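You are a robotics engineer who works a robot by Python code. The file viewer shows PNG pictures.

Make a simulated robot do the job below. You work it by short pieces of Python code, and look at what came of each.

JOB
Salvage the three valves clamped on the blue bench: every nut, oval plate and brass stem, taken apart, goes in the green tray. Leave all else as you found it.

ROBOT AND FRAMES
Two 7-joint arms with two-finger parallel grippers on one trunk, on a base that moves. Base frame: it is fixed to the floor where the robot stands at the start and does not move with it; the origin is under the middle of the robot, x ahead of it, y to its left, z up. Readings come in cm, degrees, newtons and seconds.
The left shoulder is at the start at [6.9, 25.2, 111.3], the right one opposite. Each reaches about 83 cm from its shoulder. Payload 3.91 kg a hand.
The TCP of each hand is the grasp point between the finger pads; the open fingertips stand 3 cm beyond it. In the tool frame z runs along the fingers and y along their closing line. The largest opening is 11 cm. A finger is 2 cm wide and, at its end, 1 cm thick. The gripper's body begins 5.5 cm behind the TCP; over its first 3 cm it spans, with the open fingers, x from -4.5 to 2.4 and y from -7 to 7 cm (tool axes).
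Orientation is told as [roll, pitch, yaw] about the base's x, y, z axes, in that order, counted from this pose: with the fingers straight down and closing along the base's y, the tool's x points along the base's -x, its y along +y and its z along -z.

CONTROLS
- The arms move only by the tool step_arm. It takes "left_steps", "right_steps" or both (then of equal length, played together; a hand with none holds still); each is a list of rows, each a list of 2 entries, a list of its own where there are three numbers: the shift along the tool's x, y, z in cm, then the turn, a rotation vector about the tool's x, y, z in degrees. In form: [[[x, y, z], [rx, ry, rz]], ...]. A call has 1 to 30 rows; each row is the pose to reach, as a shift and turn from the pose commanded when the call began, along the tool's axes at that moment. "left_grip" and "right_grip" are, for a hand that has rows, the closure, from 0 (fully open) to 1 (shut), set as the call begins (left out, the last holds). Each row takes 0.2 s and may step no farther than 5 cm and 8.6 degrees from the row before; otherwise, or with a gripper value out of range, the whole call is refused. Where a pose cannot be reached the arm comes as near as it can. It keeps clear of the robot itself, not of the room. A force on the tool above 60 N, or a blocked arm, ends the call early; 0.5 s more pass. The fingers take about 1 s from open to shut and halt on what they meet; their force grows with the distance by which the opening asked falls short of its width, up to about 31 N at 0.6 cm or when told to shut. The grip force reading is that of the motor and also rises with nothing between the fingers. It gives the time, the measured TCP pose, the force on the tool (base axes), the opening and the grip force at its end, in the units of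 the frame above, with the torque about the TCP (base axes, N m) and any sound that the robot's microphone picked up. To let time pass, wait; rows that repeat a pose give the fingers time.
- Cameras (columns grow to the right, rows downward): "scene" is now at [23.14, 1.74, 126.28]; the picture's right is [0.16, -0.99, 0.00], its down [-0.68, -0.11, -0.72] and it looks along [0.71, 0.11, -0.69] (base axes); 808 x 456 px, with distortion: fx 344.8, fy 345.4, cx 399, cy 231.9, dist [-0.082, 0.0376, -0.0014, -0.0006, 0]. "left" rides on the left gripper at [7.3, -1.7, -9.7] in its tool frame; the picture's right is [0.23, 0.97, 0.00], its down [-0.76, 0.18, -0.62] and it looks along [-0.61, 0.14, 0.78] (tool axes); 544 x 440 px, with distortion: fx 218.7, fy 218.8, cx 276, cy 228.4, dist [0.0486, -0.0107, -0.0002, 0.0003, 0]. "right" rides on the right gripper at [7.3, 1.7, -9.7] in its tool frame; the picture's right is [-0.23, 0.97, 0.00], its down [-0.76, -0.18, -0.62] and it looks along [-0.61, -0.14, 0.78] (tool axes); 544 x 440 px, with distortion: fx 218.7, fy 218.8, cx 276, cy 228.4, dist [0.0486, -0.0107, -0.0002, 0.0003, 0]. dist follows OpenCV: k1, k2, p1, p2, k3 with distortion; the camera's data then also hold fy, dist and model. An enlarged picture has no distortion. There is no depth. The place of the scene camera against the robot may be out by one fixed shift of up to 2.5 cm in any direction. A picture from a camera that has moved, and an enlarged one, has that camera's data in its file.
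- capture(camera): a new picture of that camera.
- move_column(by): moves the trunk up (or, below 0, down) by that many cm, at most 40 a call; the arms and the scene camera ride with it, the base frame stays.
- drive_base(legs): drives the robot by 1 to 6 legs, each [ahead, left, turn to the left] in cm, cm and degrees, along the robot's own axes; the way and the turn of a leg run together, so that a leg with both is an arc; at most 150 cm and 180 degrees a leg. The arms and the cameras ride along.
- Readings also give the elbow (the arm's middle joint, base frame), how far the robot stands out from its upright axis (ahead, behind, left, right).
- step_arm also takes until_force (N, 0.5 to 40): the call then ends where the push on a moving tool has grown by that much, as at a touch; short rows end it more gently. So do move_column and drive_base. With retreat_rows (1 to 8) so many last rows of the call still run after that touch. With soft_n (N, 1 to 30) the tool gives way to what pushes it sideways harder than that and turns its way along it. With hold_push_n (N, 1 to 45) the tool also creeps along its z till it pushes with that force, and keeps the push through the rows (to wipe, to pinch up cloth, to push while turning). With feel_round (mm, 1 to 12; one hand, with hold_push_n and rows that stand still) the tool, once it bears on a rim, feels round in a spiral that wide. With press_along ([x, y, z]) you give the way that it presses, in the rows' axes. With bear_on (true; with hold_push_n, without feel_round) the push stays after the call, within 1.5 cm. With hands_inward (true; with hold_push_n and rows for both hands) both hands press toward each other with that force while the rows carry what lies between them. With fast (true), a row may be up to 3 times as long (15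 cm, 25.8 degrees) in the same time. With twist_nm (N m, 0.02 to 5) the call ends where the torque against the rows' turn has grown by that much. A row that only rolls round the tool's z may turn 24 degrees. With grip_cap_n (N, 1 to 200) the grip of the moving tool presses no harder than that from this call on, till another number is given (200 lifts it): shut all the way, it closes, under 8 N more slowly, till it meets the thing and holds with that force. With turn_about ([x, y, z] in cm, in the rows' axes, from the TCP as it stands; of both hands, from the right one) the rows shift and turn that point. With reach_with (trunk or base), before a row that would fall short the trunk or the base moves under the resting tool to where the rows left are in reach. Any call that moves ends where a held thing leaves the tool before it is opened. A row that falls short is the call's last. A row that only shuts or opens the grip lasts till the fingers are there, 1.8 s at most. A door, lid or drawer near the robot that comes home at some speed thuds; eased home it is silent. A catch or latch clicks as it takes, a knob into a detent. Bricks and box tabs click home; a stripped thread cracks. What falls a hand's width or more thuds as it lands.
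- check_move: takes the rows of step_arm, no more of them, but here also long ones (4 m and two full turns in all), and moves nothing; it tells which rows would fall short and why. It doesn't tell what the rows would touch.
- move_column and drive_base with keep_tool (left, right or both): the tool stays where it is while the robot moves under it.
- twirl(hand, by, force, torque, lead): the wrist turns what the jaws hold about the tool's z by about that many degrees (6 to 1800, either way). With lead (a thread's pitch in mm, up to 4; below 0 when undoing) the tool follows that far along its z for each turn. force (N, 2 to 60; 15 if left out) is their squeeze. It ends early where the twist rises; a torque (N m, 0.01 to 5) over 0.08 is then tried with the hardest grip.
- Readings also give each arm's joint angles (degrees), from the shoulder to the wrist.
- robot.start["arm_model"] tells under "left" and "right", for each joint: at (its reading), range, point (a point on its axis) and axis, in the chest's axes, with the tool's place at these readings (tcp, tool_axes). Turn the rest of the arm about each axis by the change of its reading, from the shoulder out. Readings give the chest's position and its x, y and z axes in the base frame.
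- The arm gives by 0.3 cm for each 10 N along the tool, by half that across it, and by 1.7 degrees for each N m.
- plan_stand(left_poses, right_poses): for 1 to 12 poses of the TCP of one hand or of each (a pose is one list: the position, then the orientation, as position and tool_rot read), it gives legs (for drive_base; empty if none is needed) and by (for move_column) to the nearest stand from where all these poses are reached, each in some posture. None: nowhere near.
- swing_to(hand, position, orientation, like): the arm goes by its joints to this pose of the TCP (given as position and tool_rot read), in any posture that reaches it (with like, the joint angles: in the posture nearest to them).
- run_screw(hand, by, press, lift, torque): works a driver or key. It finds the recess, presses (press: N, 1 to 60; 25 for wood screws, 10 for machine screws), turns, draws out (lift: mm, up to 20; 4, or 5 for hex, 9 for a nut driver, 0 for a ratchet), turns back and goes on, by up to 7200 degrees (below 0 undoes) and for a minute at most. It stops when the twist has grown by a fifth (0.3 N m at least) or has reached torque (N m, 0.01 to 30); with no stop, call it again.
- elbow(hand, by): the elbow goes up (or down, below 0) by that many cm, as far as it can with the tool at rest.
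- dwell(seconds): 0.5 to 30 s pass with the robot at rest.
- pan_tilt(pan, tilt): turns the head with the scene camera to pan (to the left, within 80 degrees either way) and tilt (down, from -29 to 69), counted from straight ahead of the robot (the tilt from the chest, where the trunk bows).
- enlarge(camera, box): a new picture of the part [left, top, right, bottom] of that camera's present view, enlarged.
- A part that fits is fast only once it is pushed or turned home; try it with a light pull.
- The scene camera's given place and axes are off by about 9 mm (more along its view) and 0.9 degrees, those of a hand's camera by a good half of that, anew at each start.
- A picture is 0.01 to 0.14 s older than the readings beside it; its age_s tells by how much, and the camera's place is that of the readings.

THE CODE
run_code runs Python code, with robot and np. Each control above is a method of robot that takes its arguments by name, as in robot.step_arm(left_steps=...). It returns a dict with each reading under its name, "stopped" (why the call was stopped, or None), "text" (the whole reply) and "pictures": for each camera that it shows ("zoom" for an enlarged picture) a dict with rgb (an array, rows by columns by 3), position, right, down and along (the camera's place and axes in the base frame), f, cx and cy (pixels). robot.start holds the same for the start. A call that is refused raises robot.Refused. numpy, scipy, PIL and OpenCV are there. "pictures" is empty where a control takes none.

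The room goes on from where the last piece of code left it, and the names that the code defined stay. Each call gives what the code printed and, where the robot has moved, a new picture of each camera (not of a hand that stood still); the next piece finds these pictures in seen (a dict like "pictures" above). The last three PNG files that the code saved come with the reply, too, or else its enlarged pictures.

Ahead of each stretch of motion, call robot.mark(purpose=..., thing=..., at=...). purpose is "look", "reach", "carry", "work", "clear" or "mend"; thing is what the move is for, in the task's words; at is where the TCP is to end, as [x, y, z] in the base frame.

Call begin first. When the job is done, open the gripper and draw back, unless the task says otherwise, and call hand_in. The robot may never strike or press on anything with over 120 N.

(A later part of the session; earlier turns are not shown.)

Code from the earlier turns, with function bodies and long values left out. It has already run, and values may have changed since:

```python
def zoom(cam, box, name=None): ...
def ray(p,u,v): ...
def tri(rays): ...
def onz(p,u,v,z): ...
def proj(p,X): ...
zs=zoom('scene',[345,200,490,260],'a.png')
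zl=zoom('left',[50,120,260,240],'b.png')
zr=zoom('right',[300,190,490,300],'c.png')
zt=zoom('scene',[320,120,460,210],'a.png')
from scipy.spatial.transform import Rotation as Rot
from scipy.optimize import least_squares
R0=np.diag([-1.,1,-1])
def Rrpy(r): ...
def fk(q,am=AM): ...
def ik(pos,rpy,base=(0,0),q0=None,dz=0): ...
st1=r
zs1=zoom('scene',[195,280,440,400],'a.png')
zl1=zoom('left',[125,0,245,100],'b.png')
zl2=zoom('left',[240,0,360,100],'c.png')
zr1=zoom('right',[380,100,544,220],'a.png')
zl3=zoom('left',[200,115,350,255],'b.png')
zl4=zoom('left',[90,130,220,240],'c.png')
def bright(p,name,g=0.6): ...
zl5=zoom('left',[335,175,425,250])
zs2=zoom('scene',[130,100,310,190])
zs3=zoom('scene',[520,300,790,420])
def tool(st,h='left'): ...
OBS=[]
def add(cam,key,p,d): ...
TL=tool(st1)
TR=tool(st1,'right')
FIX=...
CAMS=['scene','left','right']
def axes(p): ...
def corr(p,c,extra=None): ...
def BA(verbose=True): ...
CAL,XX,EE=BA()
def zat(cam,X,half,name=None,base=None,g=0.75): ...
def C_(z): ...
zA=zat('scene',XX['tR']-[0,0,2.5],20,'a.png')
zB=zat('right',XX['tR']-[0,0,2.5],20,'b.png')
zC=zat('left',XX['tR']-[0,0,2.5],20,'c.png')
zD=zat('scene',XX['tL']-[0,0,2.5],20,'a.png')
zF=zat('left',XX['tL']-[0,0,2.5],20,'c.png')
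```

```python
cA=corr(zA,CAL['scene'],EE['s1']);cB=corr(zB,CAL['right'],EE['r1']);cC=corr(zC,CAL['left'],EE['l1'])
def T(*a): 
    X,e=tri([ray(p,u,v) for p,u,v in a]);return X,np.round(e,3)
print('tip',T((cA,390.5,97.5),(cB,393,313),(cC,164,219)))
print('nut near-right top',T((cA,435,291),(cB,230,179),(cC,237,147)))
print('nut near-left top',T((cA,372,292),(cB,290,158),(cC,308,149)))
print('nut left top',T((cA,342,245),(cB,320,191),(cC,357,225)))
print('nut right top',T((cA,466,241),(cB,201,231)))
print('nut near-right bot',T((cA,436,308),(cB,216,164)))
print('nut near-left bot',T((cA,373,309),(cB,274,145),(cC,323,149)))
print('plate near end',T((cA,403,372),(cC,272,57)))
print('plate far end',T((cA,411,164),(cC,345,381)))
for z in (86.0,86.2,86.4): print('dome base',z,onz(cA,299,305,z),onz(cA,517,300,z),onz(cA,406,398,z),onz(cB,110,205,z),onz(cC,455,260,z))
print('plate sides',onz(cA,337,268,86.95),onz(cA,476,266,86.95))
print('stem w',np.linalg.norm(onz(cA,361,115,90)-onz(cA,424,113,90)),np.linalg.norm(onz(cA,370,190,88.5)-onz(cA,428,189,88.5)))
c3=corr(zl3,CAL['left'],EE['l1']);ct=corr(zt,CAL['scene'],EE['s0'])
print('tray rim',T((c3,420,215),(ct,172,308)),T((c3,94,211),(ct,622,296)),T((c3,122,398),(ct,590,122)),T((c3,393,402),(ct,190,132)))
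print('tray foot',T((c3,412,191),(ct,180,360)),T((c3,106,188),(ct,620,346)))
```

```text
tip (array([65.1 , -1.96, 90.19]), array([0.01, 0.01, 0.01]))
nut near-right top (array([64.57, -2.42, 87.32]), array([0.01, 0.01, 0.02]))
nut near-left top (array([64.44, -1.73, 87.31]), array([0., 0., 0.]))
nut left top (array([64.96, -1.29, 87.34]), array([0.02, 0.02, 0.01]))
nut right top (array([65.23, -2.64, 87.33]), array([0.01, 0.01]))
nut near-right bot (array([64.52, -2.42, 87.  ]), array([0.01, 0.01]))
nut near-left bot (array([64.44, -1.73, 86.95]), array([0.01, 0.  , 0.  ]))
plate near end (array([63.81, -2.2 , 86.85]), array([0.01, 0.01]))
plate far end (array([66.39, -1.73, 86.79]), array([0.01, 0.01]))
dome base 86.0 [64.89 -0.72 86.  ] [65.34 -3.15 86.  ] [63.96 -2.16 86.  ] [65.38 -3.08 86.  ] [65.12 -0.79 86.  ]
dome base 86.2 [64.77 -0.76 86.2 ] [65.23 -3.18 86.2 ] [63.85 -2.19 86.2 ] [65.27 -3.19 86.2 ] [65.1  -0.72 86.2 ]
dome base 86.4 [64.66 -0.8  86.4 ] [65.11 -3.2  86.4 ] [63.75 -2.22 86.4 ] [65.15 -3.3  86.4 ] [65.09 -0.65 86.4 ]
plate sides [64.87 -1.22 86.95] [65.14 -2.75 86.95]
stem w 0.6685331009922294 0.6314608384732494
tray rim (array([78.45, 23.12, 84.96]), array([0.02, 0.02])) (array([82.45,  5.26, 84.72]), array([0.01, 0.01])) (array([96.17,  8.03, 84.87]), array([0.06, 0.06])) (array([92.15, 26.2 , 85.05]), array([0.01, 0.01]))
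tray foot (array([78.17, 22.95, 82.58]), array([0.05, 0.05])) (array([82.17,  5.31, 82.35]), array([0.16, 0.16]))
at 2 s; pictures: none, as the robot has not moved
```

```python
from scipy.ndimage import gaussian_filter1d
ST={'last':st1}
def show(r):
    ST['last']=r
    print('t',r['time_s'],'pos',r['left_position'],'rot',r['left_tool_rot'],'F',r['left_contact_force'],'T',r['left_wrist_torque'],'w',r['left_width'],'g',r['left_grasp_force'],'q',r['left_joint angles'],'stop',r['stopped'])
    ex=[l for l in r['text'].split('\n') if not l.startswith(('time_s','left_','right_','trunk travel','robot x','stands out','chest','head pan'))]
    if ex: print('  ',ex)
    return r
CMD={'p':np.array(st1['left_position'],float),'r':np.array(st1['left_tool_rot'],float)}
def sync(r=None):
    r=r or ST['last'];CMD['p']=np.array(r['left_position'],float);CMD['r']=np.array(r['left_tool_rot'],float)
def rows_of(poses):
    R=Rrpy(CMD['r']);out=[]
    for P in poses:
        out.append([(R.T@(np.array(P[:3])-CMD['p'])).tolist(),np.degrees(Rot.from_matrix(R.T@Rrpy(P[3:])).as_rotvec()).tolist()])
    return out
def path(wps,step=3.5,rstep=7.5,blend=1.0,ramp=2):
    W=np.array([np.r_[CMD['p'],CMD['r']]]+[np.array(w,float) for w in wps])
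    d=np.maximum(np.linalg.norm(np.diff(W[:,:3],axis=0),axis=1)/step,np.linalg.norm(np.diff(W[:,3:],axis=0),axis=1)/rstep)+1e-6
    s=np.r_[0,np.cumsum(d)];L=s[-1]
    def at(x):
        lin=lambda y:np.array([np.interp(y,s,W[:,k]) for k in range(6)])
        for i in range(1,len(W)-1):
            b=min(blend/step,d[i-1]/2,d[i]/2)
            if abs(x-s[i])<b:
                u=(x-s[i]+b)/(2*b);return (1-u)**2*lin(s[i]-b)+2*u*(1-u)*W[i]+u*u*lin(s[i]+b)
        return lin(x)
    n=1
    while True:
        v=np.array([min(1,(i+1)/(ramp+1),(n-i)/(ramp+1)) for i in range(n)])
        if v.sum()>=L: break
        n+=1
    return [at(x) for x in np.cumsum(v)/v.sum()*L]
def G(w): return float(np.clip(1-w/11.,0,1))
def play(poses,width=None,**kw):
    if width is not None: kw['left_grip']=G(width)
    r=robot.step_arm(left_steps=rows_of(poses),**kw);show(r)
    if r['stopped']: sync(r)
    else: CMD['p']=np.array(poses[-1][:3],float);CMD['r']=np.array(poses[-1][3:],float)
    return r
def go(wps,width=None,step=3.5,rstep=7.5,blend=1.0,ramp=2,**kw): return play(path(wps,step,rstep,blend,ramp),width,**kw)
def here(): return np.r_[CMD['p'],CMD['r']]
vL=XX['tL']
pp=path([[vL[0],vL[1],98,0,0,-18.5],[vL[0],vL[1],94.3,0,0,-18.5]],blend=3)
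print(robot.check_move(left_steps=rows_of(pp))['text'])
robot.mark(purpose="reach",thing="nut of the left valve",at=[vL[0],vL[1],90.05])
r=play(pp,width=2.2)
st2=r
zG=zat('left',vL-[0,0,1.5],45,'a.png')
zH=zat('scene',vL-[0,0,0.5],30,'b.png')
```

```text
every row is in reach
t 4.2 pos [61.78, 14.69, 94.19] rot [0.1, -0.1, -18.4] F [0.3, -0.3, 0.1] T [0.0, 0.01, 0.0] w 2.22 g 0.1 q [119.6, 60.1, -87.3, 125.7, -87.8, 92.5, -132.8] stop None
   ["left joints allow a turn about the tool's z of: [40.0, -300.0]"]
at 4 s; pictures: scene, left, a.png, b.png
```

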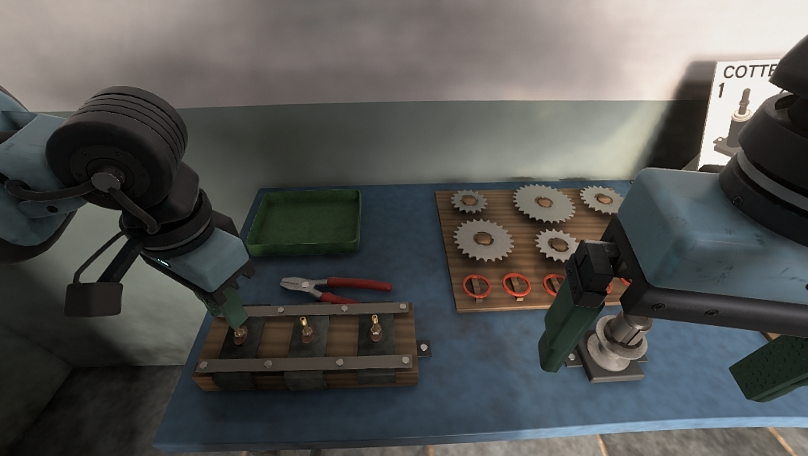

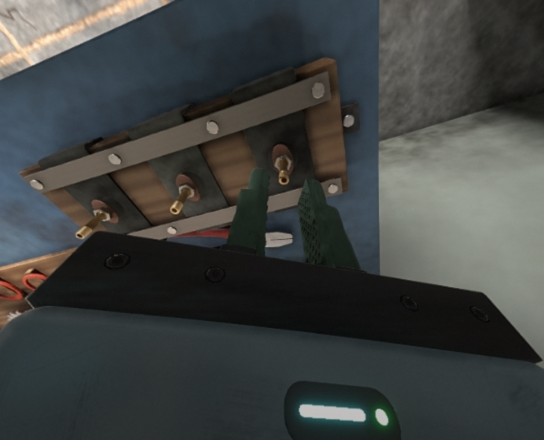

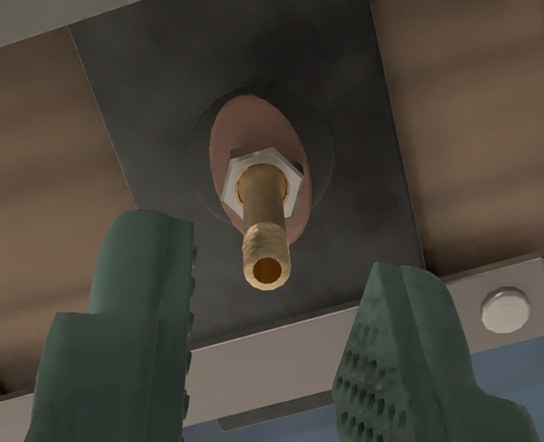

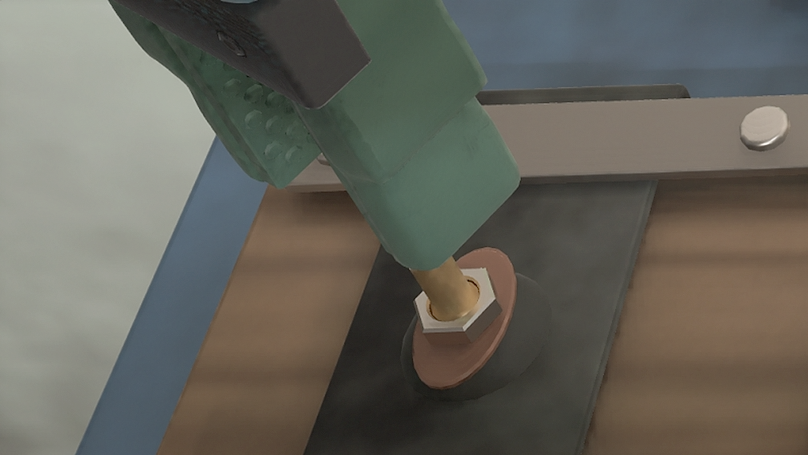

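```python
zI=zoom('left',[20,110,230,260],'a.png');zJ=zoom('left',[260,70,380,205],'b.png')
for n in XX:
    print(n,proj(corr(zI,CAL['left']),XX[n]),proj(corr(zJ,CAL['left']),XX[n]),proj(C_(zG),XX[n]))
t,R=tool(st2)
for y in(-1.11,1.11):
  for x in (.973,-.973):
    X=t+R@[x,y,3];print(x,y,proj(C_(zG),X),proj(C_(zH),X))
print(R.T@(zG['position']-t), (R.T@axes(zG).T).T)
t,R=tool(st1);print(R.T@(zl1['position']-t), (R.T@axes(zl1).T).T)
print(zH['position'],zs1['position'],axes(zH)-axes(zs1))
```

```text
f1 [826.39 227.03] [322.39 384.17] [514.82 307.87]
f2 [599.89 286.38] [ 43.21 457.32] [106.32 414.9 ]
f3 [386.15 341.16] [-220.24  524.84] [-279.16  513.7 ]
f4 [215.54 385.27] [-430.54  579.21] [-586.86  593.25]
n1 [784.86 -38.62] [271.2   56.72] [ 439.92 -171.24]
n2 [497.81  60.07] [-82.62 178.37] [-77.78   6.75]
n3 [237.69 150.04] [-403.24  289.26] [-546.91  169.01]
n4 [ 39.01 218.75] [-648.13  373.97] [-905.23  292.94]
pl [627.39 370.48] [ 77.11 560.98] [155.93 566.58]
sL [867.75  44.52] [373.38 159.21] [589.43 -21.29]
sR [156.07 265.81] [-503.84  431.96] [-694.12  377.8 ]
tL [693.63 203.3 ] [158.76 354.92] [275.39 265.08]
tM [393.76 285.28] [-210.87  455.97] [-265.44  412.93]
tR [147.77 353.37] [-514.07  539.9 ] [-709.09  535.73]
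0.973 -1.11 [209.42 214.04] [384.55 249.95]
-0.973 -1.11 [178.78 347.67] [479.26 154.7 ]
0.973 1.11 [380.95 251.29] [284.79 192.72]
-0.973 1.11 [337.11 379.14] [380.81 101.  ]
[ 7.2  -1.75 -9.75] [[ 0.23  0.97  0.  ]
 [-0.76  0.18 -0.62]
 [-0.61  0.14  0.78]]
[ 7.29 -1.65 -9.77] [[ 0.23  0.97  0.  ]
 [-0.76  0.18 -0.62]
 [-0.61  0.14  0.78]]
[ 43.36  -9.34 126.27] [ 43.31  -9.31 126.28] [[ 0.  0. -0.]
 [-0.  0.  0.]
 [-0.  0. -0.]]
at 4 s; pictures: a.png, b.png
```

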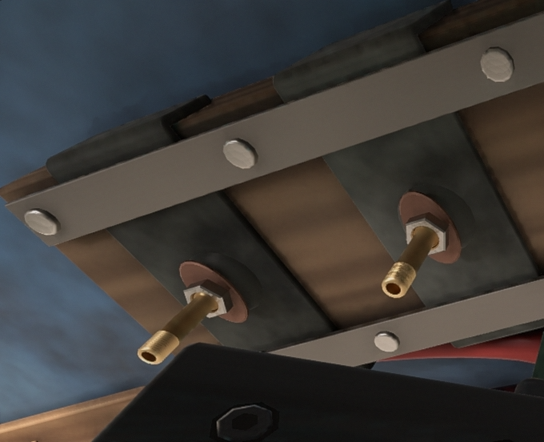

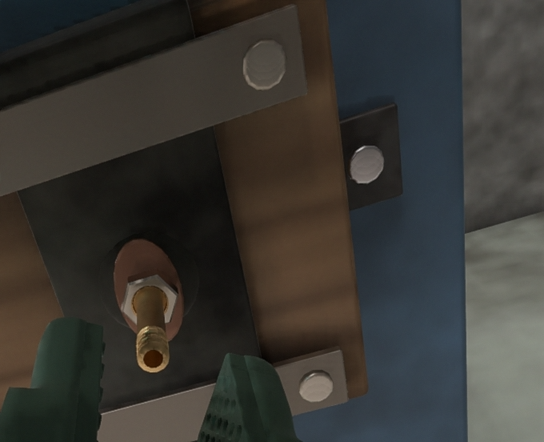

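```python
CT=np.array([7.30,-1.72,-9.72])
AT=np.mean([tool(s)[1].T@axes(z).T for s,z in [(robot.start,zl),(st1,zl1),(st2,zG)]],axis=0);AT=Rot.from_matrix(AT).as_matrix()
def toolcam(z):
    R=Rot.from_matrix(axes(z).T@AT.T).as_matrix();return np.array(z['position'])-R@CT,R
def rpy(R): return Rot.from_matrix(R@R0.T).as_euler('xyz',degrees=True)
for z in (zl,zl1,zG): t,R=toolcam(z);print(t,rpy(R))
add('left','l2',zI,dict(n4=(39,222),n3=(238,153.5),n2=(496.5,64.5),f3=(386,342.5),tM=(393,288),tR=(148,356.5)))
add('left','l2',zJ,dict(n1=(265,65),sL=(367.5,165.5),f1=(317,387.5)))
add('left','l2',zG,dict(tL=(266.5,270.5)))
T1=toolcam(zl4);T2=toolcam(zG)
FIX[:]=[('left',zl4,T1,1,-5.56,428,94),('left',zl4,T1,-1,-5.56,428,215),('left',zl5,T1,1,5.56,220,100),('left',zl5,T1,-1,5.56,141,240),
('left',zG,T2,1,-1.17,194,221),('left',zG,T2,1,1.17,376,261),('left',zG,T2,-1,1.17,331,387),
('scene',zs2,T1,1,5.56,179,302),('scene',zs2,T1,-1,5.56,234,259),('scene',zs2,T1,1,-5.56,642,345),('scene',zs3,TR,1,-5.56,683,350),('scene',zs3,TR,-1,-5.56,630,255),('scene',zs3,TR,1,5.56,111,261),('scene',zH,T2,1,1.17,281,191)]
CAL,XX,EE=BA()
cD=corr(zD,CAL['scene'],EE['s1']);cF=corr(zF,CAL['left'],EE['l1']);cG=corr(zG,CAL['left'],EE['l2'])
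print('nut near-right top',T((cD,430,289),(cF,243,146),(cG,231,159)))
print('nut near-left top',T((cD,368,290),(cF,310,147),(cG,273,147)))
print('nut near-right bot',T((cD,440,306),(cG,231,150)))
print('plate near end',T((cD,388,373),(cF,279,56),(cG,243,95)))
```

```text
[ 48.88  24.29 110.68] [-0.02  0.03  0.07]
[ 69.06  13.31 110.76] [-0.02  0.06  0.  ]
[61.88 14.62 94.23] [  0.13  -0.19 -18.47]
rms 0.30826429421648593 fix [ 0.01  0.46 -0.01  0.04  0.16 -0.07 -0.11  0.33  0.86  0.08 -0.91 -0.56 -0.06 -0.2  -0.36 -0.22 -0.4  -0.3  -0.6  -0.35 -0.21  0.28 -0.36  0.33 -0.14  0.5
  1.01 -0.44]
{'scene': array([-0.84,  0.7 ,  0.59,  0.57, -0.21,  0.01]), 'left': array([-0.44,  0.47,  0.39, -0.34, -0.18,  0.11]), 'right': array([ 0.52, -0.29,  0.25,  0.12,  0.05, -0.44])} {'scene': array([0.14, 0.13, 0.07, 0.18, 0.17, 0.11]), 'left': array([0.04, 0.05, 0.05, 0.16, 0.16, 0.09]), 'right': array([0.15, 0.16, 0.15, 0.21, 0.2 , 0.16])} 0.9844539622295431 2.9937572985244647 {'l0': array([ 0.03,  0.01, -0.02,  0.02, -0.01,  0.  ]), 'l1': array([ 0.02, -0.06,  0.01, -0.03, -0.02, -0.01]), 'l2': array([-0.05,  0.05,  0.02,  0.02,  0.02, -0.01]), 'r0': array([-0.03,  0.02,  0.01,  0.01,  0.  ,  0.02]), 'r1': array([ 0.02,  0.01, -0.02, -0.02,  0.  , -0.  ]), 's0': array([-0.  ,  0.  , -0.02,  0.  ,  0.02, -0.01]), 's1': array([-0.01, -0.03,  0.02, -0.02, -0.01,  0.02])}
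f1 [64.78 18.89 86.8 ] [0.08 0.07 0.12]
f2 [66.31 11.28 86.87] [0.08 0.06 0.12]
f3 [68.01  2.96 86.82] [0.08 0.06 0.11]
f4 [69.53 -4.64 86.86] [0.09 0.07 0.13]
n1 [57.34 17.37 86.81] [0.07 0.06 0.12]
n2 [58.86  9.79 86.82] [0.07 0.06 0.11]
n3 [60.55  1.45 86.79] [0.07 0.06 0.11]
n4 [62.08 -6.16 86.79] [0.08 0.07 0.12]
pl [73.32 11.07 83.48] [0.1  0.07 0.14]
sL [60.5  20.76 82.73] [0.08 0.07 0.15]
sR [66.4  -8.08 82.5 ] [0.19 0.08 0.28]
tL [61.74 14.71 90.37] [0.06 0.05 0.1 ]
tM [63.42  6.38 90.34] [0.07 0.05 0.1 ]
tR [65.12 -1.96 90.33] [0.08 0.06 0.11]
nut near-right top (array([61.23, 14.26, 87.46]), array([0.01, 0.01, 0.01]))
nut near-left top (array([61.09, 14.93, 87.5 ]), array([0.01, 0.01, 0.01]))
nut near-right bot (array([61.23, 14.26, 87.08]), array([0.01, 0.01]))
plate near end (array([60.44, 14.49, 86.95]), array([0.02, 0.04, 0.03]))
at 4 s; pictures: none, as the robot has not moved
```

```python
CMD['p']=np.array([61.80,14.68,94.23]);CMD['r']=np.array([0.1,-0.12,-18.45])
V={k:XX['t'+k].copy() for k in 'LMR'}
r=go([[61.74,14.71,90.15,0,0,-18.5]],step=1.0,until_force=4)
zG2=zat('left',V['L']-[0,0,2.5],40,'a.png')
zH2=zat('scene',V['L']-[0,0,2.5],25,'b.png')
t,R=toolcam(zG2);print(t,rpy(R))
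print(proj(C_(zG2),V['L']),proj(C_(zG2),V['L']-[0,0,2.9]))
```

```text
t 6.6 pos [61.56, 14.76, 90.05] rot [-0.1, 0.2, -18.5] F [-0.1, 0.4, 1.6] T [-0.01, 0.02, -0.01] w 2.22 g 0.1 q [114.7, 60.2, -89.5, 125.7, -93.2, 88.8, -132.9] stop None
   ["left joints allow a turn about the tool's z of: [40.0, -300.0]"]
[61.64 14.82 90.02] [ -0.07   0.36 -18.47]
[277.28 351.46] [271.15 202.4 ]
at 7 s; pictures: scene, left, a.png, b.png
```

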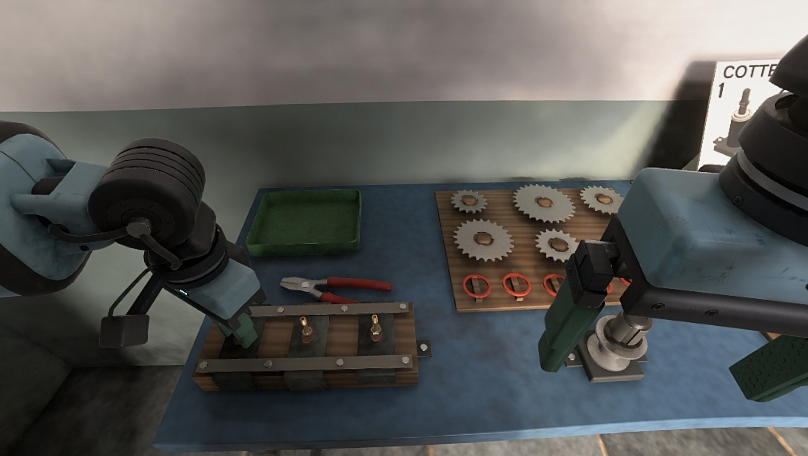

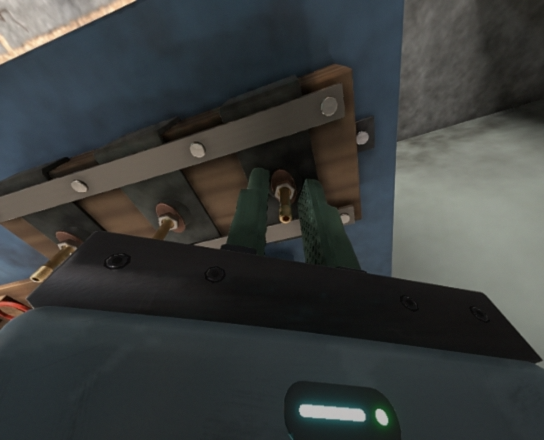

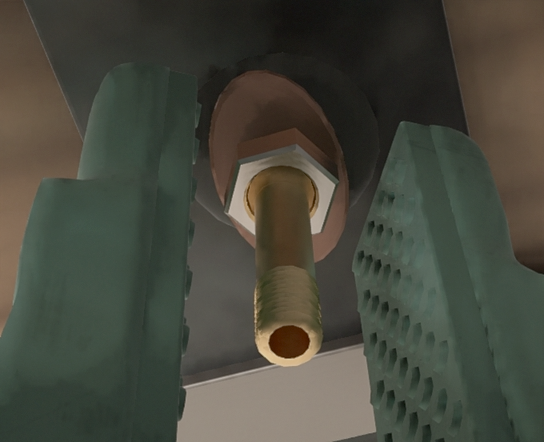

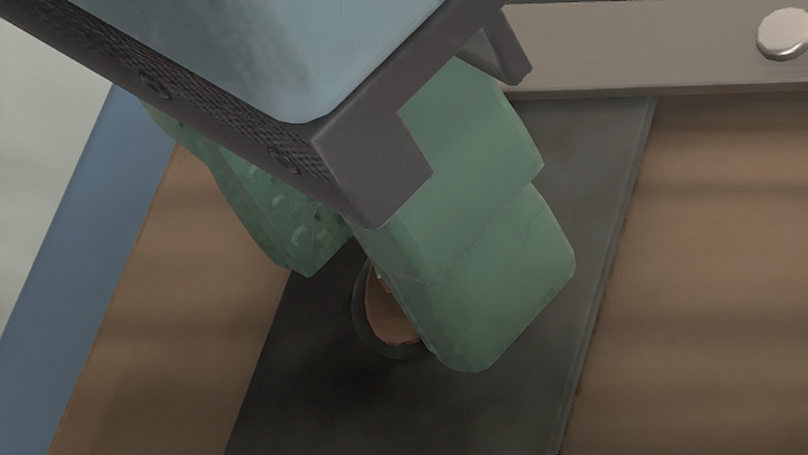

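```python
zI=zoom('left',[20,120,230,290],'a.png');zJ=zoom('left',[260,85,390,235],'b.png')
for n in ['n1','n2','n3','f1','sL','tR']:
    print(n,proj(corr(zI,CAL['left']),XX[n]),proj(corr(zJ,CAL['left']),XX[n]))
zK=zat('right',V['L']-[0,0,2.5],20,'c.png')
```

```text
n1 [784.91 -30.05] [277.05  66.79]
n2 [443.34  80.88] [-113.05  193.48]
n3 [145.33 178.29] [-453.39  304.73]
f1 [827.72 259.8 ] [325.94 397.82]
sL [873.94  51.51] [378.72 159.93]
tR [ 40.13 412.95] [-573.53  572.72]
at 7 s; pictures: a.png, b.png, c.png
```

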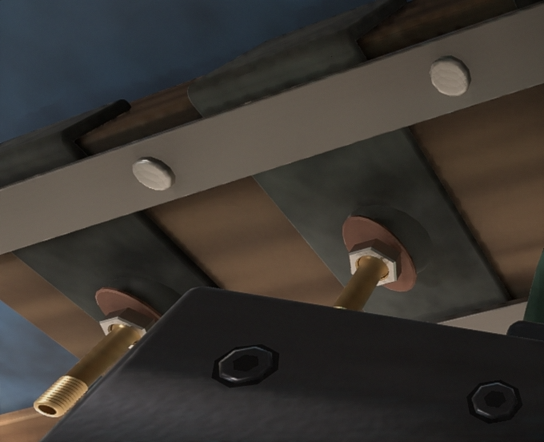

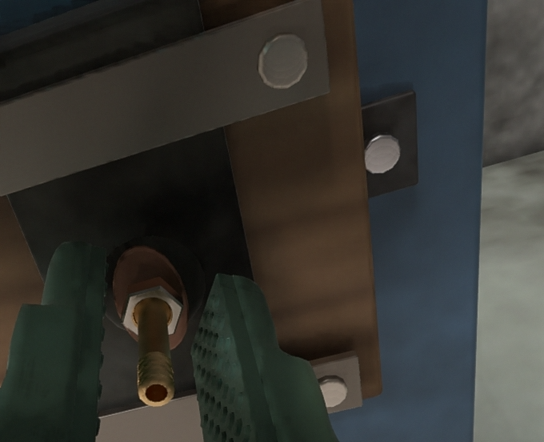

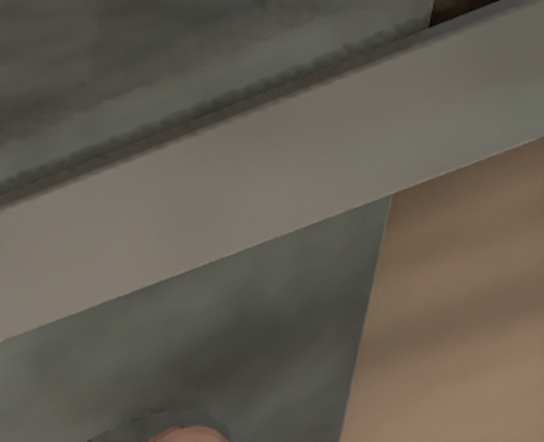

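```python
add('left','l3',zI,dict(n3=(151,174),n2=(448.5,76.5),tR=(46.5,410)))
add('left','l3',zJ,dict(n1=(283.5,61),sL=(383,155),f1=(333.5,392.5)))
add('left','l3',zG2,dict(tL=(289,342)))
T3=toolcam(zG2)
FIX+=[('left',zG2,T3,1,-1.17,198,75),('left',zG2,T3,1,1.17,401,120),('left',zG2,T3,-1,1.17,352,262)]
CAL,XX,EE=BA()
t,R=toolcam(zG2);print('tcp',t+EE['l3'][:3],rpy(R))
t2,R2=toolcam(zG);print('tcp prev',t2+EE['l2'][:3])
cD=corr(zD,CAL['scene'],EE['s1']);cF=corr(zF,CAL['left'],EE['l1']);cG=corr(zG2,CAL['left'],EE['l3'])
print('nut near-right top',T((cD,430,289),(cF,243,146),(cG,238,161)))
print('nut near-left top',T((cD,368,290),(cF,310,147),(cG,297,144)))
print('nut near-left bot',T((cD,380,307),(cG,295,128)))
print('nut near-right bot',T((cD,440,306),(cG,238,143)))
print('plate near end',T((cD,388,373),(cF,279,56),(cG,254,71)))
```

```text
rms 0.35975443347873226 fix [-0.1   0.48 -0.15  0.09  0.25 -0.05 -0.04  0.34  0.91  0.12 -0.82 -0.53 -0.   -0.15 -0.34 -0.23 -0.39 -0.31 -0.63 -0.4  -0.13  0.25 -0.28  0.3  -0.17  0.47
  1.19 -0.56  0.66  0.31 -0.48 -0.43 -0.35 -0.17]
{'scene': array([-0.8 ,  0.69,  0.6 ,  0.53, -0.27,  0.03]), 'left': array([-0.46,  0.47,  0.4 , -0.32, -0.11,  0.14]), 'right': array([ 0.5 , -0.3 ,  0.26,  0.16,  0.08, -0.44])} {'scene': array([0.13, 0.12, 0.07, 0.17, 0.16, 0.11]), 'left': array([0.04, 0.05, 0.05, 0.15, 0.14, 0.09]), 'right': array([0.15, 0.16, 0.15, 0.21, 0.2 , 0.16])} 0.9839345992965999 2.993240537721679 {'l0': array([ 0.02,  0.03, -0.01,  0.02, -0.  ,  0.01]), 'l1': array([ 0.02, -0.04,  0.  , -0.02, -0.02,  0.01]), 'l2': array([-0.06,  0.08,  0.  ,  0.03,  0.03,  0.02]), 'l3': array([ 0.04, -0.08,  0.03, -0.02, -0.02, -0.05]), 'r0': array([-0.03,  0.02,  0.01,  0.02,  0.01,  0.02]), 'r1': array([ 0.03,  0.  , -0.02, -0.02,  0.  ,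 -0.  ]), 's0': array([-0.01,  0.01, -0.02,  0.01,  0.02, -0.01]), 's1': array([-0.01, -0.02,  0.01, -0.02, -0.  ,  0.03])}
f1 [64.78 18.97 86.73] [0.07 0.05 0.1 ]
f2 [66.31 11.32 86.81] [0.07 0.05 0.1 ]
f3 [68.02  2.99 86.75] [0.07 0.05 0.1 ]
f4 [69.55 -4.62 86.77] [0.08 0.06 0.11]
n1 [57.32 17.41 86.77] [0.05 0.05 0.11]
n2 [58.84  9.83 86.77] [0.06 0.05 0.09]
n3 [60.54  1.48 86.72] [0.06 0.05 0.09]
n4 [62.09 -6.14 86.71] [0.07 0.06 0.11]
pl [73.33 11.12 83.41] [0.09 0.06 0.12]
sL [60.49 20.82 82.65] [0.07 0.06 0.13]
sR [66.4  -8.06 82.42] [0.18 0.07 0.28]
tL [61.73 14.74 90.34] [0.05 0.04 0.09]
tM [63.42  6.41 90.28] [0.06 0.05 0.09]
tR [65.13 -1.94 90.27] [0.06 0.05 0.09]
tcp [61.68 14.74 90.05] [ -0.07   0.36 -18.47]
tcp prev [61.82 14.7  94.23]
nut near-right top (array([61.23, 14.29, 87.45]), array([0.03, 0.01, 0.03]))
nut near-left top (array([61.08, 14.97, 87.46]), array([0.02, 0.01, 0.02]))
nut near-left bot (array([61.09, 14.95, 87.07]), array([0.01, 0.01]))
nut near-right bot (array([61.21, 14.28, 87.07]), array([0.01, 0.01]))
plate near end (array([60.42, 14.53, 86.91]), array([0.03, 0.03, 0.02]))
at 7 s; pictures: none, as the robot has not moved
```

```python
V={k:XX['t'+k].copy() for k in 'LMR'}
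CMD['p']=np.array([61.68,14.74,90.05])
robot.mark(purpose="work",thing="nut of the left valve",at=[61.73,14.74,90.3])
r=play([[61.73,14.74,90.17,0,0,-18.5]]*2,width=1.7)
r=show(robot.twirl(hand='left',by=-360,force=20,torque=0.6,lead=-1.0))
z=zat('left',V['L']-[0,0,2.5],40,'a.png')
z2=zat('scene',V['L']-[0,0,2.5],25,'b.png')
```

```text
t 7.2 pos [61.7, 14.83, 90.27] rot [-0.2, 0.3, -18.5] F [-0.4, 0.1, -1.1] T [0.0, -0.01, 0.02] w 1.72 g 0.1 q [114.8, 60.1, -89.3, 125.4, -92.9, 89.0, -133.1] stop None
   ["left joints allow a turn about the tool's z of: [40.0, -300.0]"]
t 19.5 pos [61.57, 14.91, 90.4] rot [0.3, -0.1, 161.4] F [-1.0, 0.8, -0.2] T [-0.04, -0.01, 0.0] w 1.93 g 0.0 q [96.6, 58.5, -67.6, 125.7, -97.1, 99.0, 46.0] stop None
   ['fingers rolled: -360.0', 'strokes: 3']
at 20 s; pictures: scene, left, a.png, b.png
```

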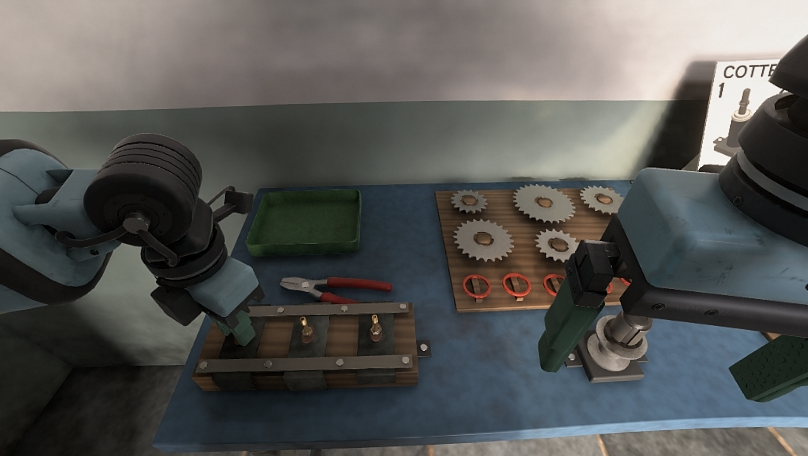

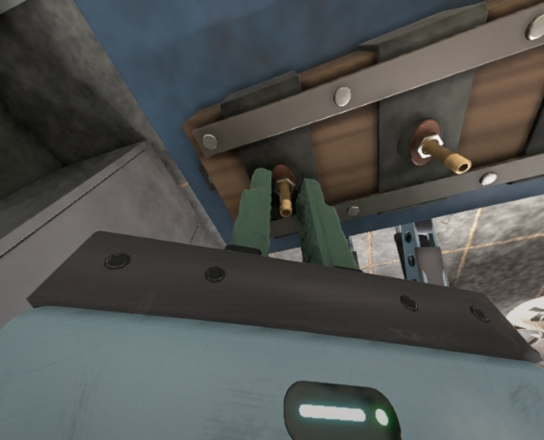

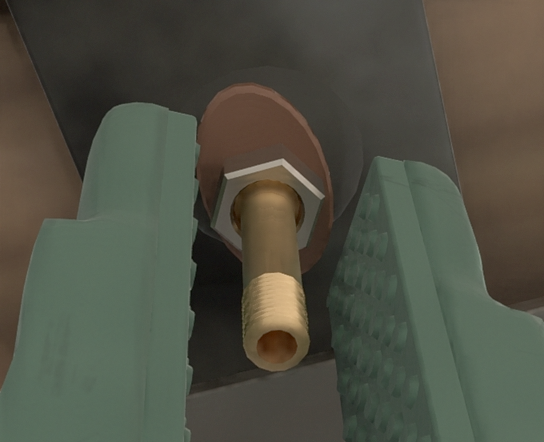

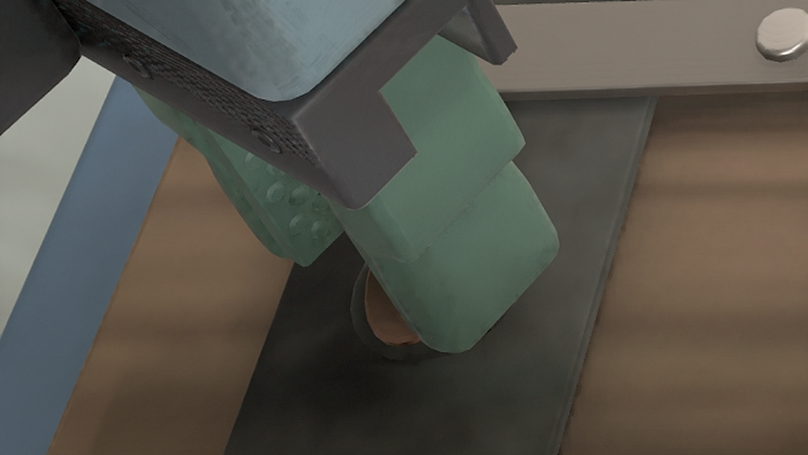

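```python
zG4=z
zI=zoom('left',[175,70,375,235],'a.png');zJ=zoom('left',[390,10,544,200],'b.png')
for n in ['n1','n2','n3','f1','f2','f3','tM','tL']:
    print(n,proj(corr(zI,CAL['left']),XX[n]),proj(corr(zJ,CAL['left']),XX[n]))
print(proj(C_(zG4),XX['tL']))
```

```text
n1 [218.27 441.51] [-166.02  523.06]
n2 [488.02 377.19] [ 73.02 466.07]
n3 [843.66 290.32] [388.17 389.09]
f1 [ 93.32 186.28] [-276.74  296.89]
f2 [457.99  65.58] [ 46.41 189.93]
f3 [ 972.01 -109.12] [501.9   35.13]
tM [779.84 258.17] [331.62 360.59]
tL [304.56 380.2 ] [-89.55 468.73]
[281.75 345.55]
at 20 s; pictures: a.png, b.png
```

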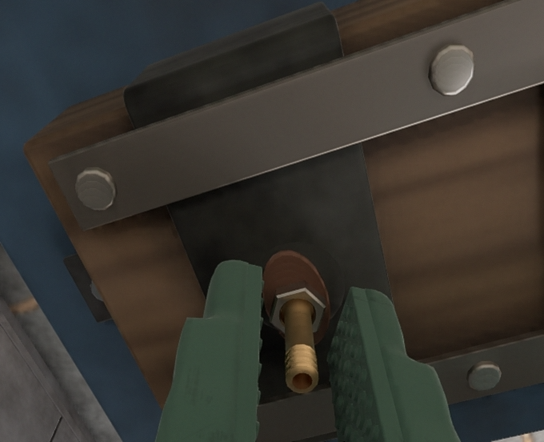

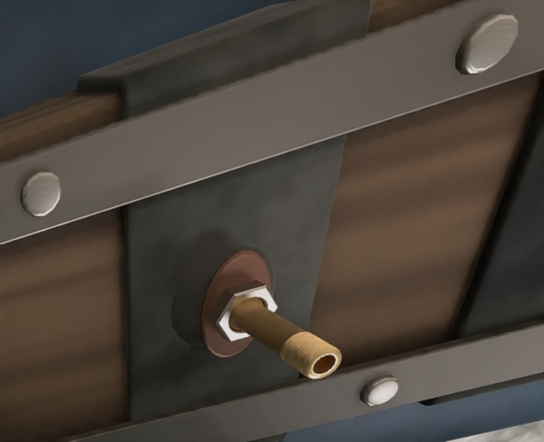

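```python
add('left','l4',zI,dict(f1=(93.5,189),f2=(453,70),n2=(486,376.5)))
add('left','l4',zJ,dict(f3=(492,43),tM=(324,364),n3=(382,392)))
add('left','l4',zG4,dict(tL=(276.5,347.5)))
CAL,XX,EE=BA()
t,R=toolcam(zG4);print('tcp',t+EE['l4'][:3],rpy(R))
t3,_=toolcam(zG2);print('tcp3',t3+EE['l3'][:3])
def hexz(c,pts,ctr):
    # height at which the pixels lie on the nut's corner circle
    def f(x): return [np.linalg.norm(onz(c,u,v,x[0])[:2]-ctr[:2])-x[1] for u,v in pts]
    s=least_squares(f,[87.5,.69]);return s.x,s.fun
print(hexz(corr(zG4,CAL['left'],EE['l4']),[(223,175),(283,158),(325,196),(211,227),(309,247)],XX['tL']))
print(hexz(corr(zG2,CAL['left'],EE['l3']),[(238,161),(297,144),(341,182),(224,212),(321,233)],XX['tL']))
```

```text
rms 0.3771982471866652 fix [ 0.05  0.55  0.    0.18  0.08 -0.09 -0.19  0.37  0.92  0.15 -0.88 -0.52 -0.04 -0.11 -0.33 -0.34 -0.37 -0.42 -0.61 -0.49 -0.1   0.25 -0.26  0.28 -0.14  0.44
  1.19 -0.7   0.68  0.34 -0.54 -0.42 -0.4  -0.12]
{'scene': array([-0.81,  0.7 ,  0.6 ,  0.51, -0.27,  0.02]), 'left': array([-0.45,  0.48,  0.38, -0.3 , -0.13,  0.14]), 'right': array([ 0.52, -0.31,  0.24,  0.18,  0.05, -0.45])} {'scene': array([0.12, 0.12, 0.07, 0.16, 0.14, 0.1 ]), 'left': array([0.02, 0.04, 0.05, 0.11, 0.09, 0.08]), 'right': array([0.14, 0.16, 0.14, 0.2 , 0.19, 0.15])} 0.9851024270596676 2.993545178813441 {'l0': array([ 0.01,  0.04, -0.02,  0.03,  0.  ,  0.02]), 'l1': array([ 0.02, -0.04, -0.01, -0.01, -0.02, -0.  ]), 'l2': array([-0.08,  0.08, -0.01,  0.04,  0.04,  0.02]), 'l3': array([ 0.03, -0.07,  0.01, -0.03, -0.02, -0.06]), 'l4': array([ 0.06, -0.04,  0.06, -0.  ,  0.  ,  0.02]), 'r0': array([-0.03,  0.03,  0.01,  0.02,  0.01,  0.02]), 'r1': array([ 0.03,  0.  , -0.02, -0.03,  0.  , -0.01]), 's0': array([-0.02,  0.01, -0.02,  0.  ,  0.03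, -0.  ]), 's1': array([-0.02, -0.02,  0.  , -0.02,  0.  ,  0.02])}
f1 [64.76 18.97 86.71] [0.05 0.04 0.08]
f2 [66.29 11.34 86.77] [0.05 0.04 0.08]
f3 [67.99  3.   86.74] [0.05 0.04 0.08]
f4 [69.52 -4.61 86.77] [0.07 0.05 0.09]
n1 [57.3  17.42 86.75] [0.04 0.04 0.1 ]
n2 [58.84  9.82 86.73] [0.04 0.04 0.08]
n3 [60.51  1.49 86.72] [0.05 0.04 0.08]
n4 [62.06 -6.14 86.71] [0.06 0.05 0.08]
pl [73.31 11.13 83.39] [0.07 0.05 0.11]
sL [60.47 20.83 82.63] [0.05 0.05 0.12]
sR [66.38 -8.05 82.41] [0.18 0.07 0.27]
tL [61.72 14.75 90.31] [0.04 0.04 0.07]
tM [63.4   6.42 90.28] [0.05 0.04 0.07]
tR [65.1  -1.93 90.26] [0.05 0.05 0.08]
tcp [61.67 14.79 90.44] [  0.35  -0.02 161.43]
tcp3 [61.66 14.75 90.04]
(array([87.53,  0.7 ]), array([ 0.  ,  0.  , -0.  , -0.01,  0.  ]))
(array([87.47,  0.69]), array([-0.01, -0.  ,  0.02,  0.01, -0.01]))
at 20 s; pictures: none, as the robot has not moved
```

```python
V={k:XX['t'+k].copy() for k in 'LMR'}
CMD['p']=np.array([61.66,14.80,90.44]);CMD['r']=np.array([0.15,0,161.45])
r=play([[61.70,14.77,90.19,0,0,161.5]])
r=show(robot.twirl(hand='left',by=-1080,force=15,torque=0.6,lead=-0.7))
z=zat('left',V['L']-[0,0,2.5],40,'a.png')
z2=zat('scene',V['L']-[0,0,2.5],25,'b.png')
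t,R=toolcam(z);print(t,rpy(R))
```

```text
t 20.2 pos [61.5, 14.74, 90.19] rot [0.4, -0.1, 161.4] F [0.3, -0.9, -0.2] T [0.0, -0.04, -0.01] w 1.93 g 0.1 q [96.4, 58.4, -67.8, 125.7, -97.5, 98.8, 46.0] stop None
   ["left joints allow a turn about the tool's z of: [210.0, -130.0]"]
t 63.8 pos [61.72, 14.87, 90.6] rot [1.0, -0.1, 162.8] F [0.8, 0.3, 0.9] T [-0.04, -0.04, -0.03] w 1.96 g 0.1 q [82.3, 54.0, -50.3, 125.3, -101.3, 108.1, 45.3] stop None
   ['fingers rolled: -1080.0', 'strokes: 8']
[61.65 14.64 90.54] [  1.02  -0.04 162.92]
at 64 s; pictures: scene, a.png, b.png
```

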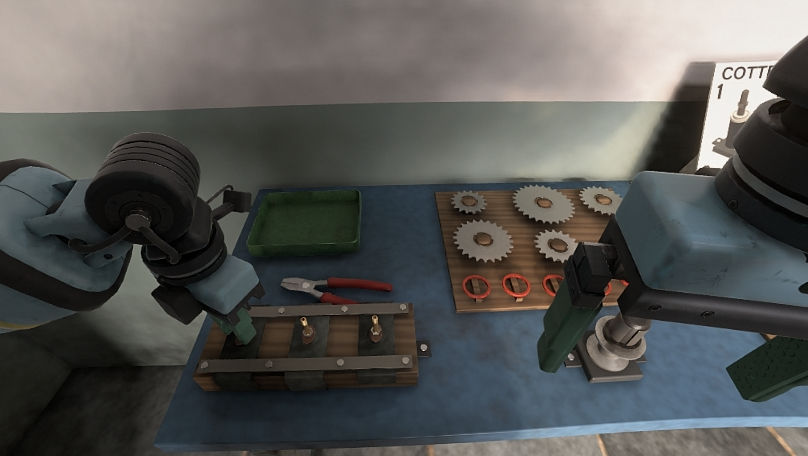

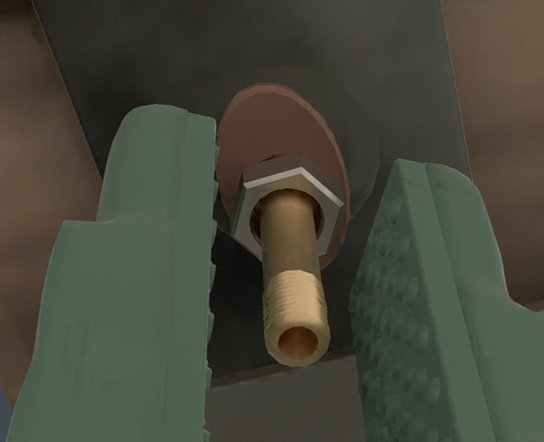

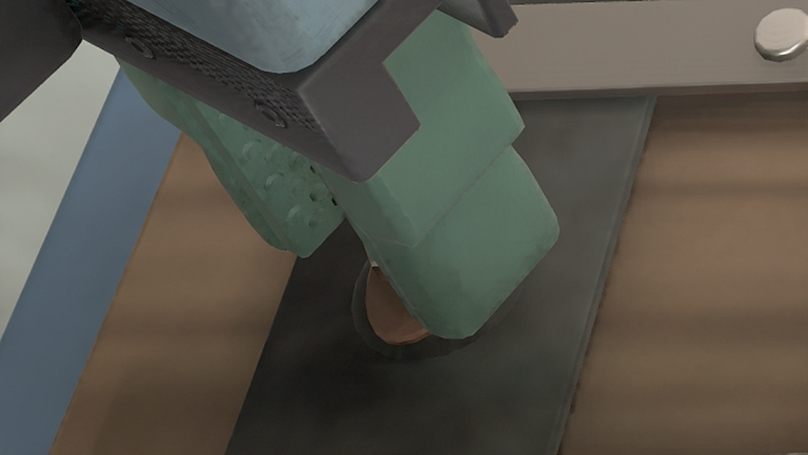

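```python
def anchor(z,tip_px,X):
    c=C_(z);d=X-onz(c,*tip_px,X[2]);c['position']=c['position']+d
    t,R=toolcam(z);return c,t+d,R
c,t,R=anchor(z,(298,342),V['L']);print('tcp',t,'tips',t+R@[0,0,3])
print(hexz(c,[(244,183),(302,167),(343,206),(231,235),(326,256)],V['L']))
print(r['text'])
```

```text
tcp [61.65 14.8  90.54] tips [61.63 14.75 87.54]
(array([87.83,  0.68]), array([ 0.01,  0.  , -0.01,  0.  ,  0.01]))
time_s: 63.8
left_position: [61.72, 14.87, 90.6]
left_tool_rot: [1.0, -0.1, 162.8]
left_contact_force: [0.8, 0.3, 0.9]
left_mean force: [-0.25, 0.13, -3.87]
left_wrist_torque: [-0.04, -0.04, -0.03]
left_width: 1.96
left_grasp_force: 0.1
left_joint angles: [82.3, 54.0, -50.3, 125.3, -101.3, 108.1, 45.3]
left_elbow: [45.51, 39.68, 100.43]
right_position: [54.98, -22.42, 107.45]
right_tool_rot: [0.0, 0.0, -0.1]
right_contact_force: [0.6, -0.4, -0.7]
right_mean force: [0.31, 0.18, 0.21]
right_wrist_torque: [-0.01, 0.01, 0.02]
right_width: 10.99
right_grasp_force: 0.0
right_joint angles: [118.0, 28.5, -59.3, 125.8, -71.6, 114.7, -78.8]
right_elbow: [57.77, -49.84, 112.92]
trunk travel left (down, up): [-37.9, 13.5]
robot x, y, heading: [20.1, -11.12, -0.4]
stands out: [51.5, 29.8, 58.4, 46.2]
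chest position: [25.36, -10.98, 112.48]
chest axes: [[0.8777, -0.0012, -0.4791], [0.0014, 1.0, 0.0001], [0.4791, -0.0007, 0.8777]]
head pan, tilt: [9.1, 43.7]
fingers rolled: -1080.0
strokes: 8
at 64 s; pictures: none, as the robot has not moved
```

```python
r=show(robot.twirl(hand='left',by=-720,force=15,torque=0.6,lead=-0.7))
z=zat('left',V['L']-[0,0,2.5],40,'a.png')
z2=zat('scene',V['L']-[0,0,2.5],25,'b.png')
t,R=toolcam(z);print(t,rpy(R))
```

```text
t 82.0 pos [61.68, 14.8, 91.19] rot [0.3, -1.1, -96.7] F [0.3, 0.1, -0.3] T [0.0, 0.03, 0.0] w 1.15 g 12.8 q [80.6, 53.0, -46.9, 125.9, -101.8, 110.1, 145.7] stop it has come off its thread and is still held
   ['fingers rolled: -460.0', 'strokes: 4', 'stopped: it has come off its thread and is still held']
[61.73 14.77 91.22] [  0.55  -0.99 -96.67]
at 82 s; pictures: scene, left, a.png, b.png
```

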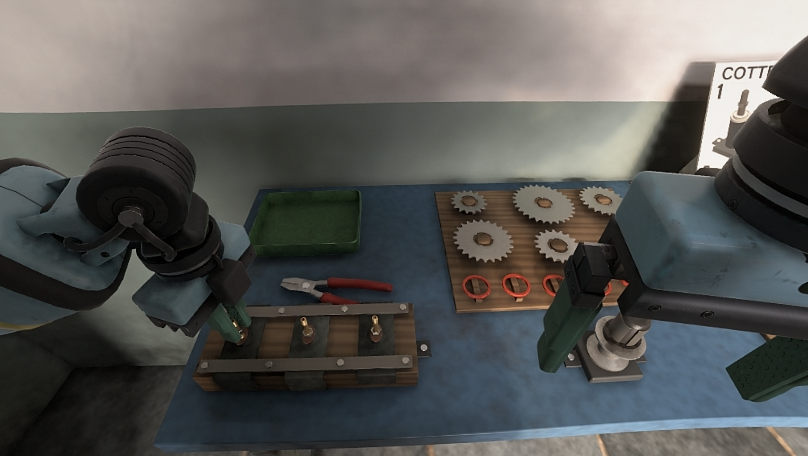

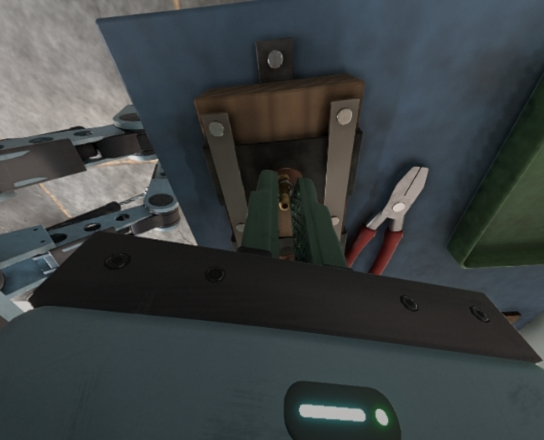

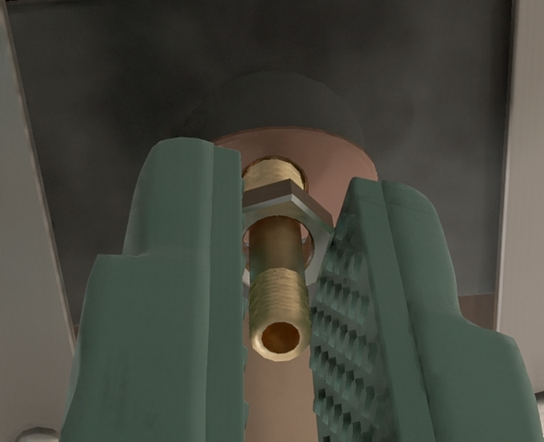

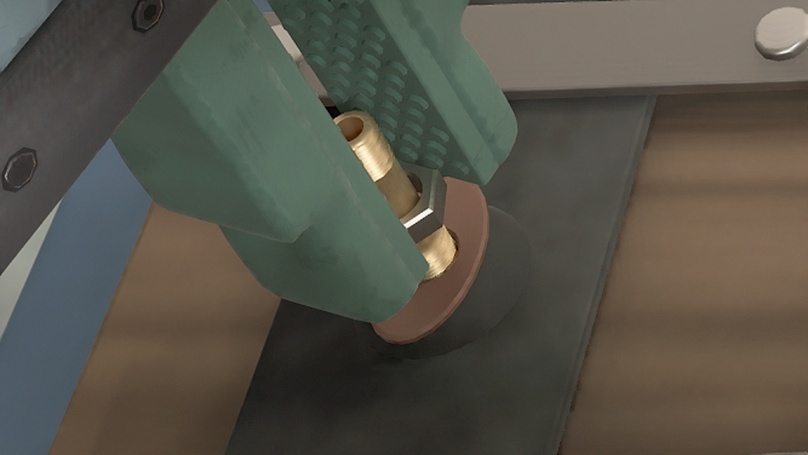

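```python
TC=np.array([87.3,15.65]);TU=np.array([.978,.208]);TV=np.array([-.208,.978])
def tray(u,v): return TC+u*TU+v*TV
CMD['p']=np.array([61.70,14.78,91.2]);CMD['r']=np.array([0.4,-1.05,263.3])
d=tray(1.2,6.0)
robot.mark(purpose="carry",thing="nut of the left valve to the green tray",at=[d[0],d[1],85.7])
r=go([[61.70,14.78,94.2,0.4,-1.05,263.3]],step=0.6,ramp=1,until_force=5)
if not r['stopped'] and r['left_width']>1.0:
    pp=path([[62.5,15,96,0,0,260],[d[0]-1,d[1],93,0,0,225],[d[0],d[1],88.5,0,0,222]],blend=3)
    ck=robot.check_move(left_steps=rows_of(pp))['text'];print(ck)
    if 'every row' in ck: r=play(pp)
```

```text
t 83.9 pos [61.64, 14.86, 94.11] rot [0.3, -1.1, -96.6] F [-0.6, 0.0, -0.3] T [-0.01, 0.02, 0.01] w 1.11 g 31.1 q [94.8, 57.0, -58.4, 125.9, -93.8, 105.3, 148.2] stop None
   ["left joints allow a turn about the tool's z of: [320.0, -20.0]"]
every row is in reach
t 86.4 pos [87.18, 21.82, 88.49] rot [-0.1, -0.1, -137.8] F [0.2, 0.1, 0.5] T [0.01, 0.01, -0.02] w 1.11 g 30.4 q [108.0, 30.0, -72.8, 49.0, -104.6, 92.9, 59.4] stop None
   ["left joints allow a turn about the tool's z of: [230.0, -110.0]"]
at 86 s; pictures: scene, left
```

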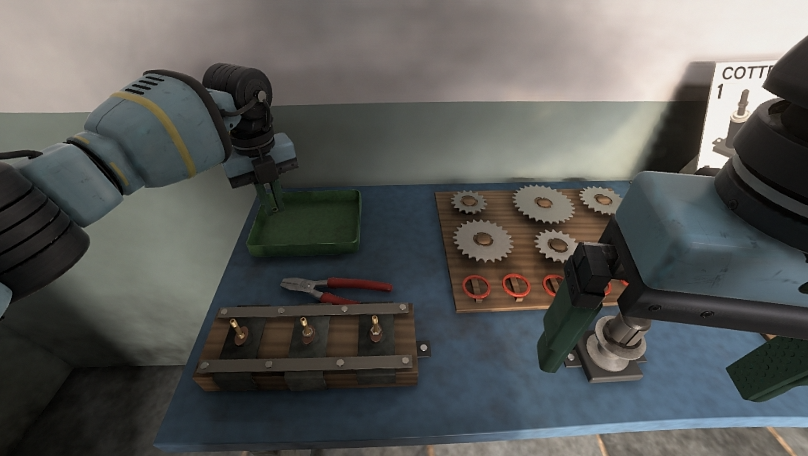

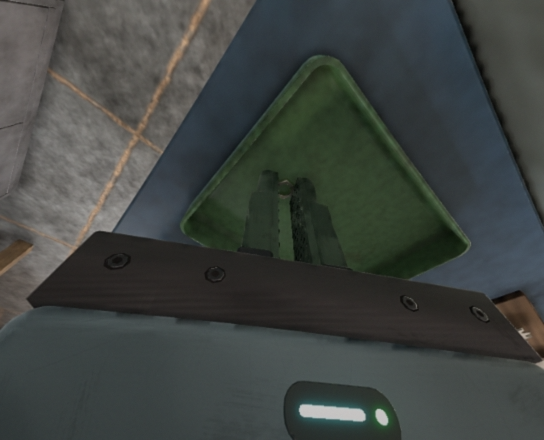

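```python
r=go([[d[0],d[1],84.8,0,0,222]],step=0.45,ramp=0,until_force=2.5)
z=zat('left',[d[0],d[1],82.5],40,'a.png')
zP=zat('scene',V['L']-[0,0,2.5],20,'b.png')
```

```text
t 88.7 pos [87.19, 21.82, 85.59] rot [-0.1, -0.1, -137.7] F [0.1, -0.1, 0.2] T [-0.02, 0.03, -0.01] w 1.11 g 30.5 q [105.6, 29.1, -73.2, 47.1, -105.2, 89.9, 58.6] stop stopped in row 9 (left hand): the force on the tool changed by as much as was asked; the commanded pose now lies on the row's line, as far along as the tool got
   ["left joints allow a turn about the tool's z of: [230.0, -110.0]", "stopped in row 9 (left hand): the force on the tool changed by as much as was asked; the commanded pose now lies on the row's line, as far along as the tool got"]
at 89 s; pictures: scene, left, a.png, b.png
```

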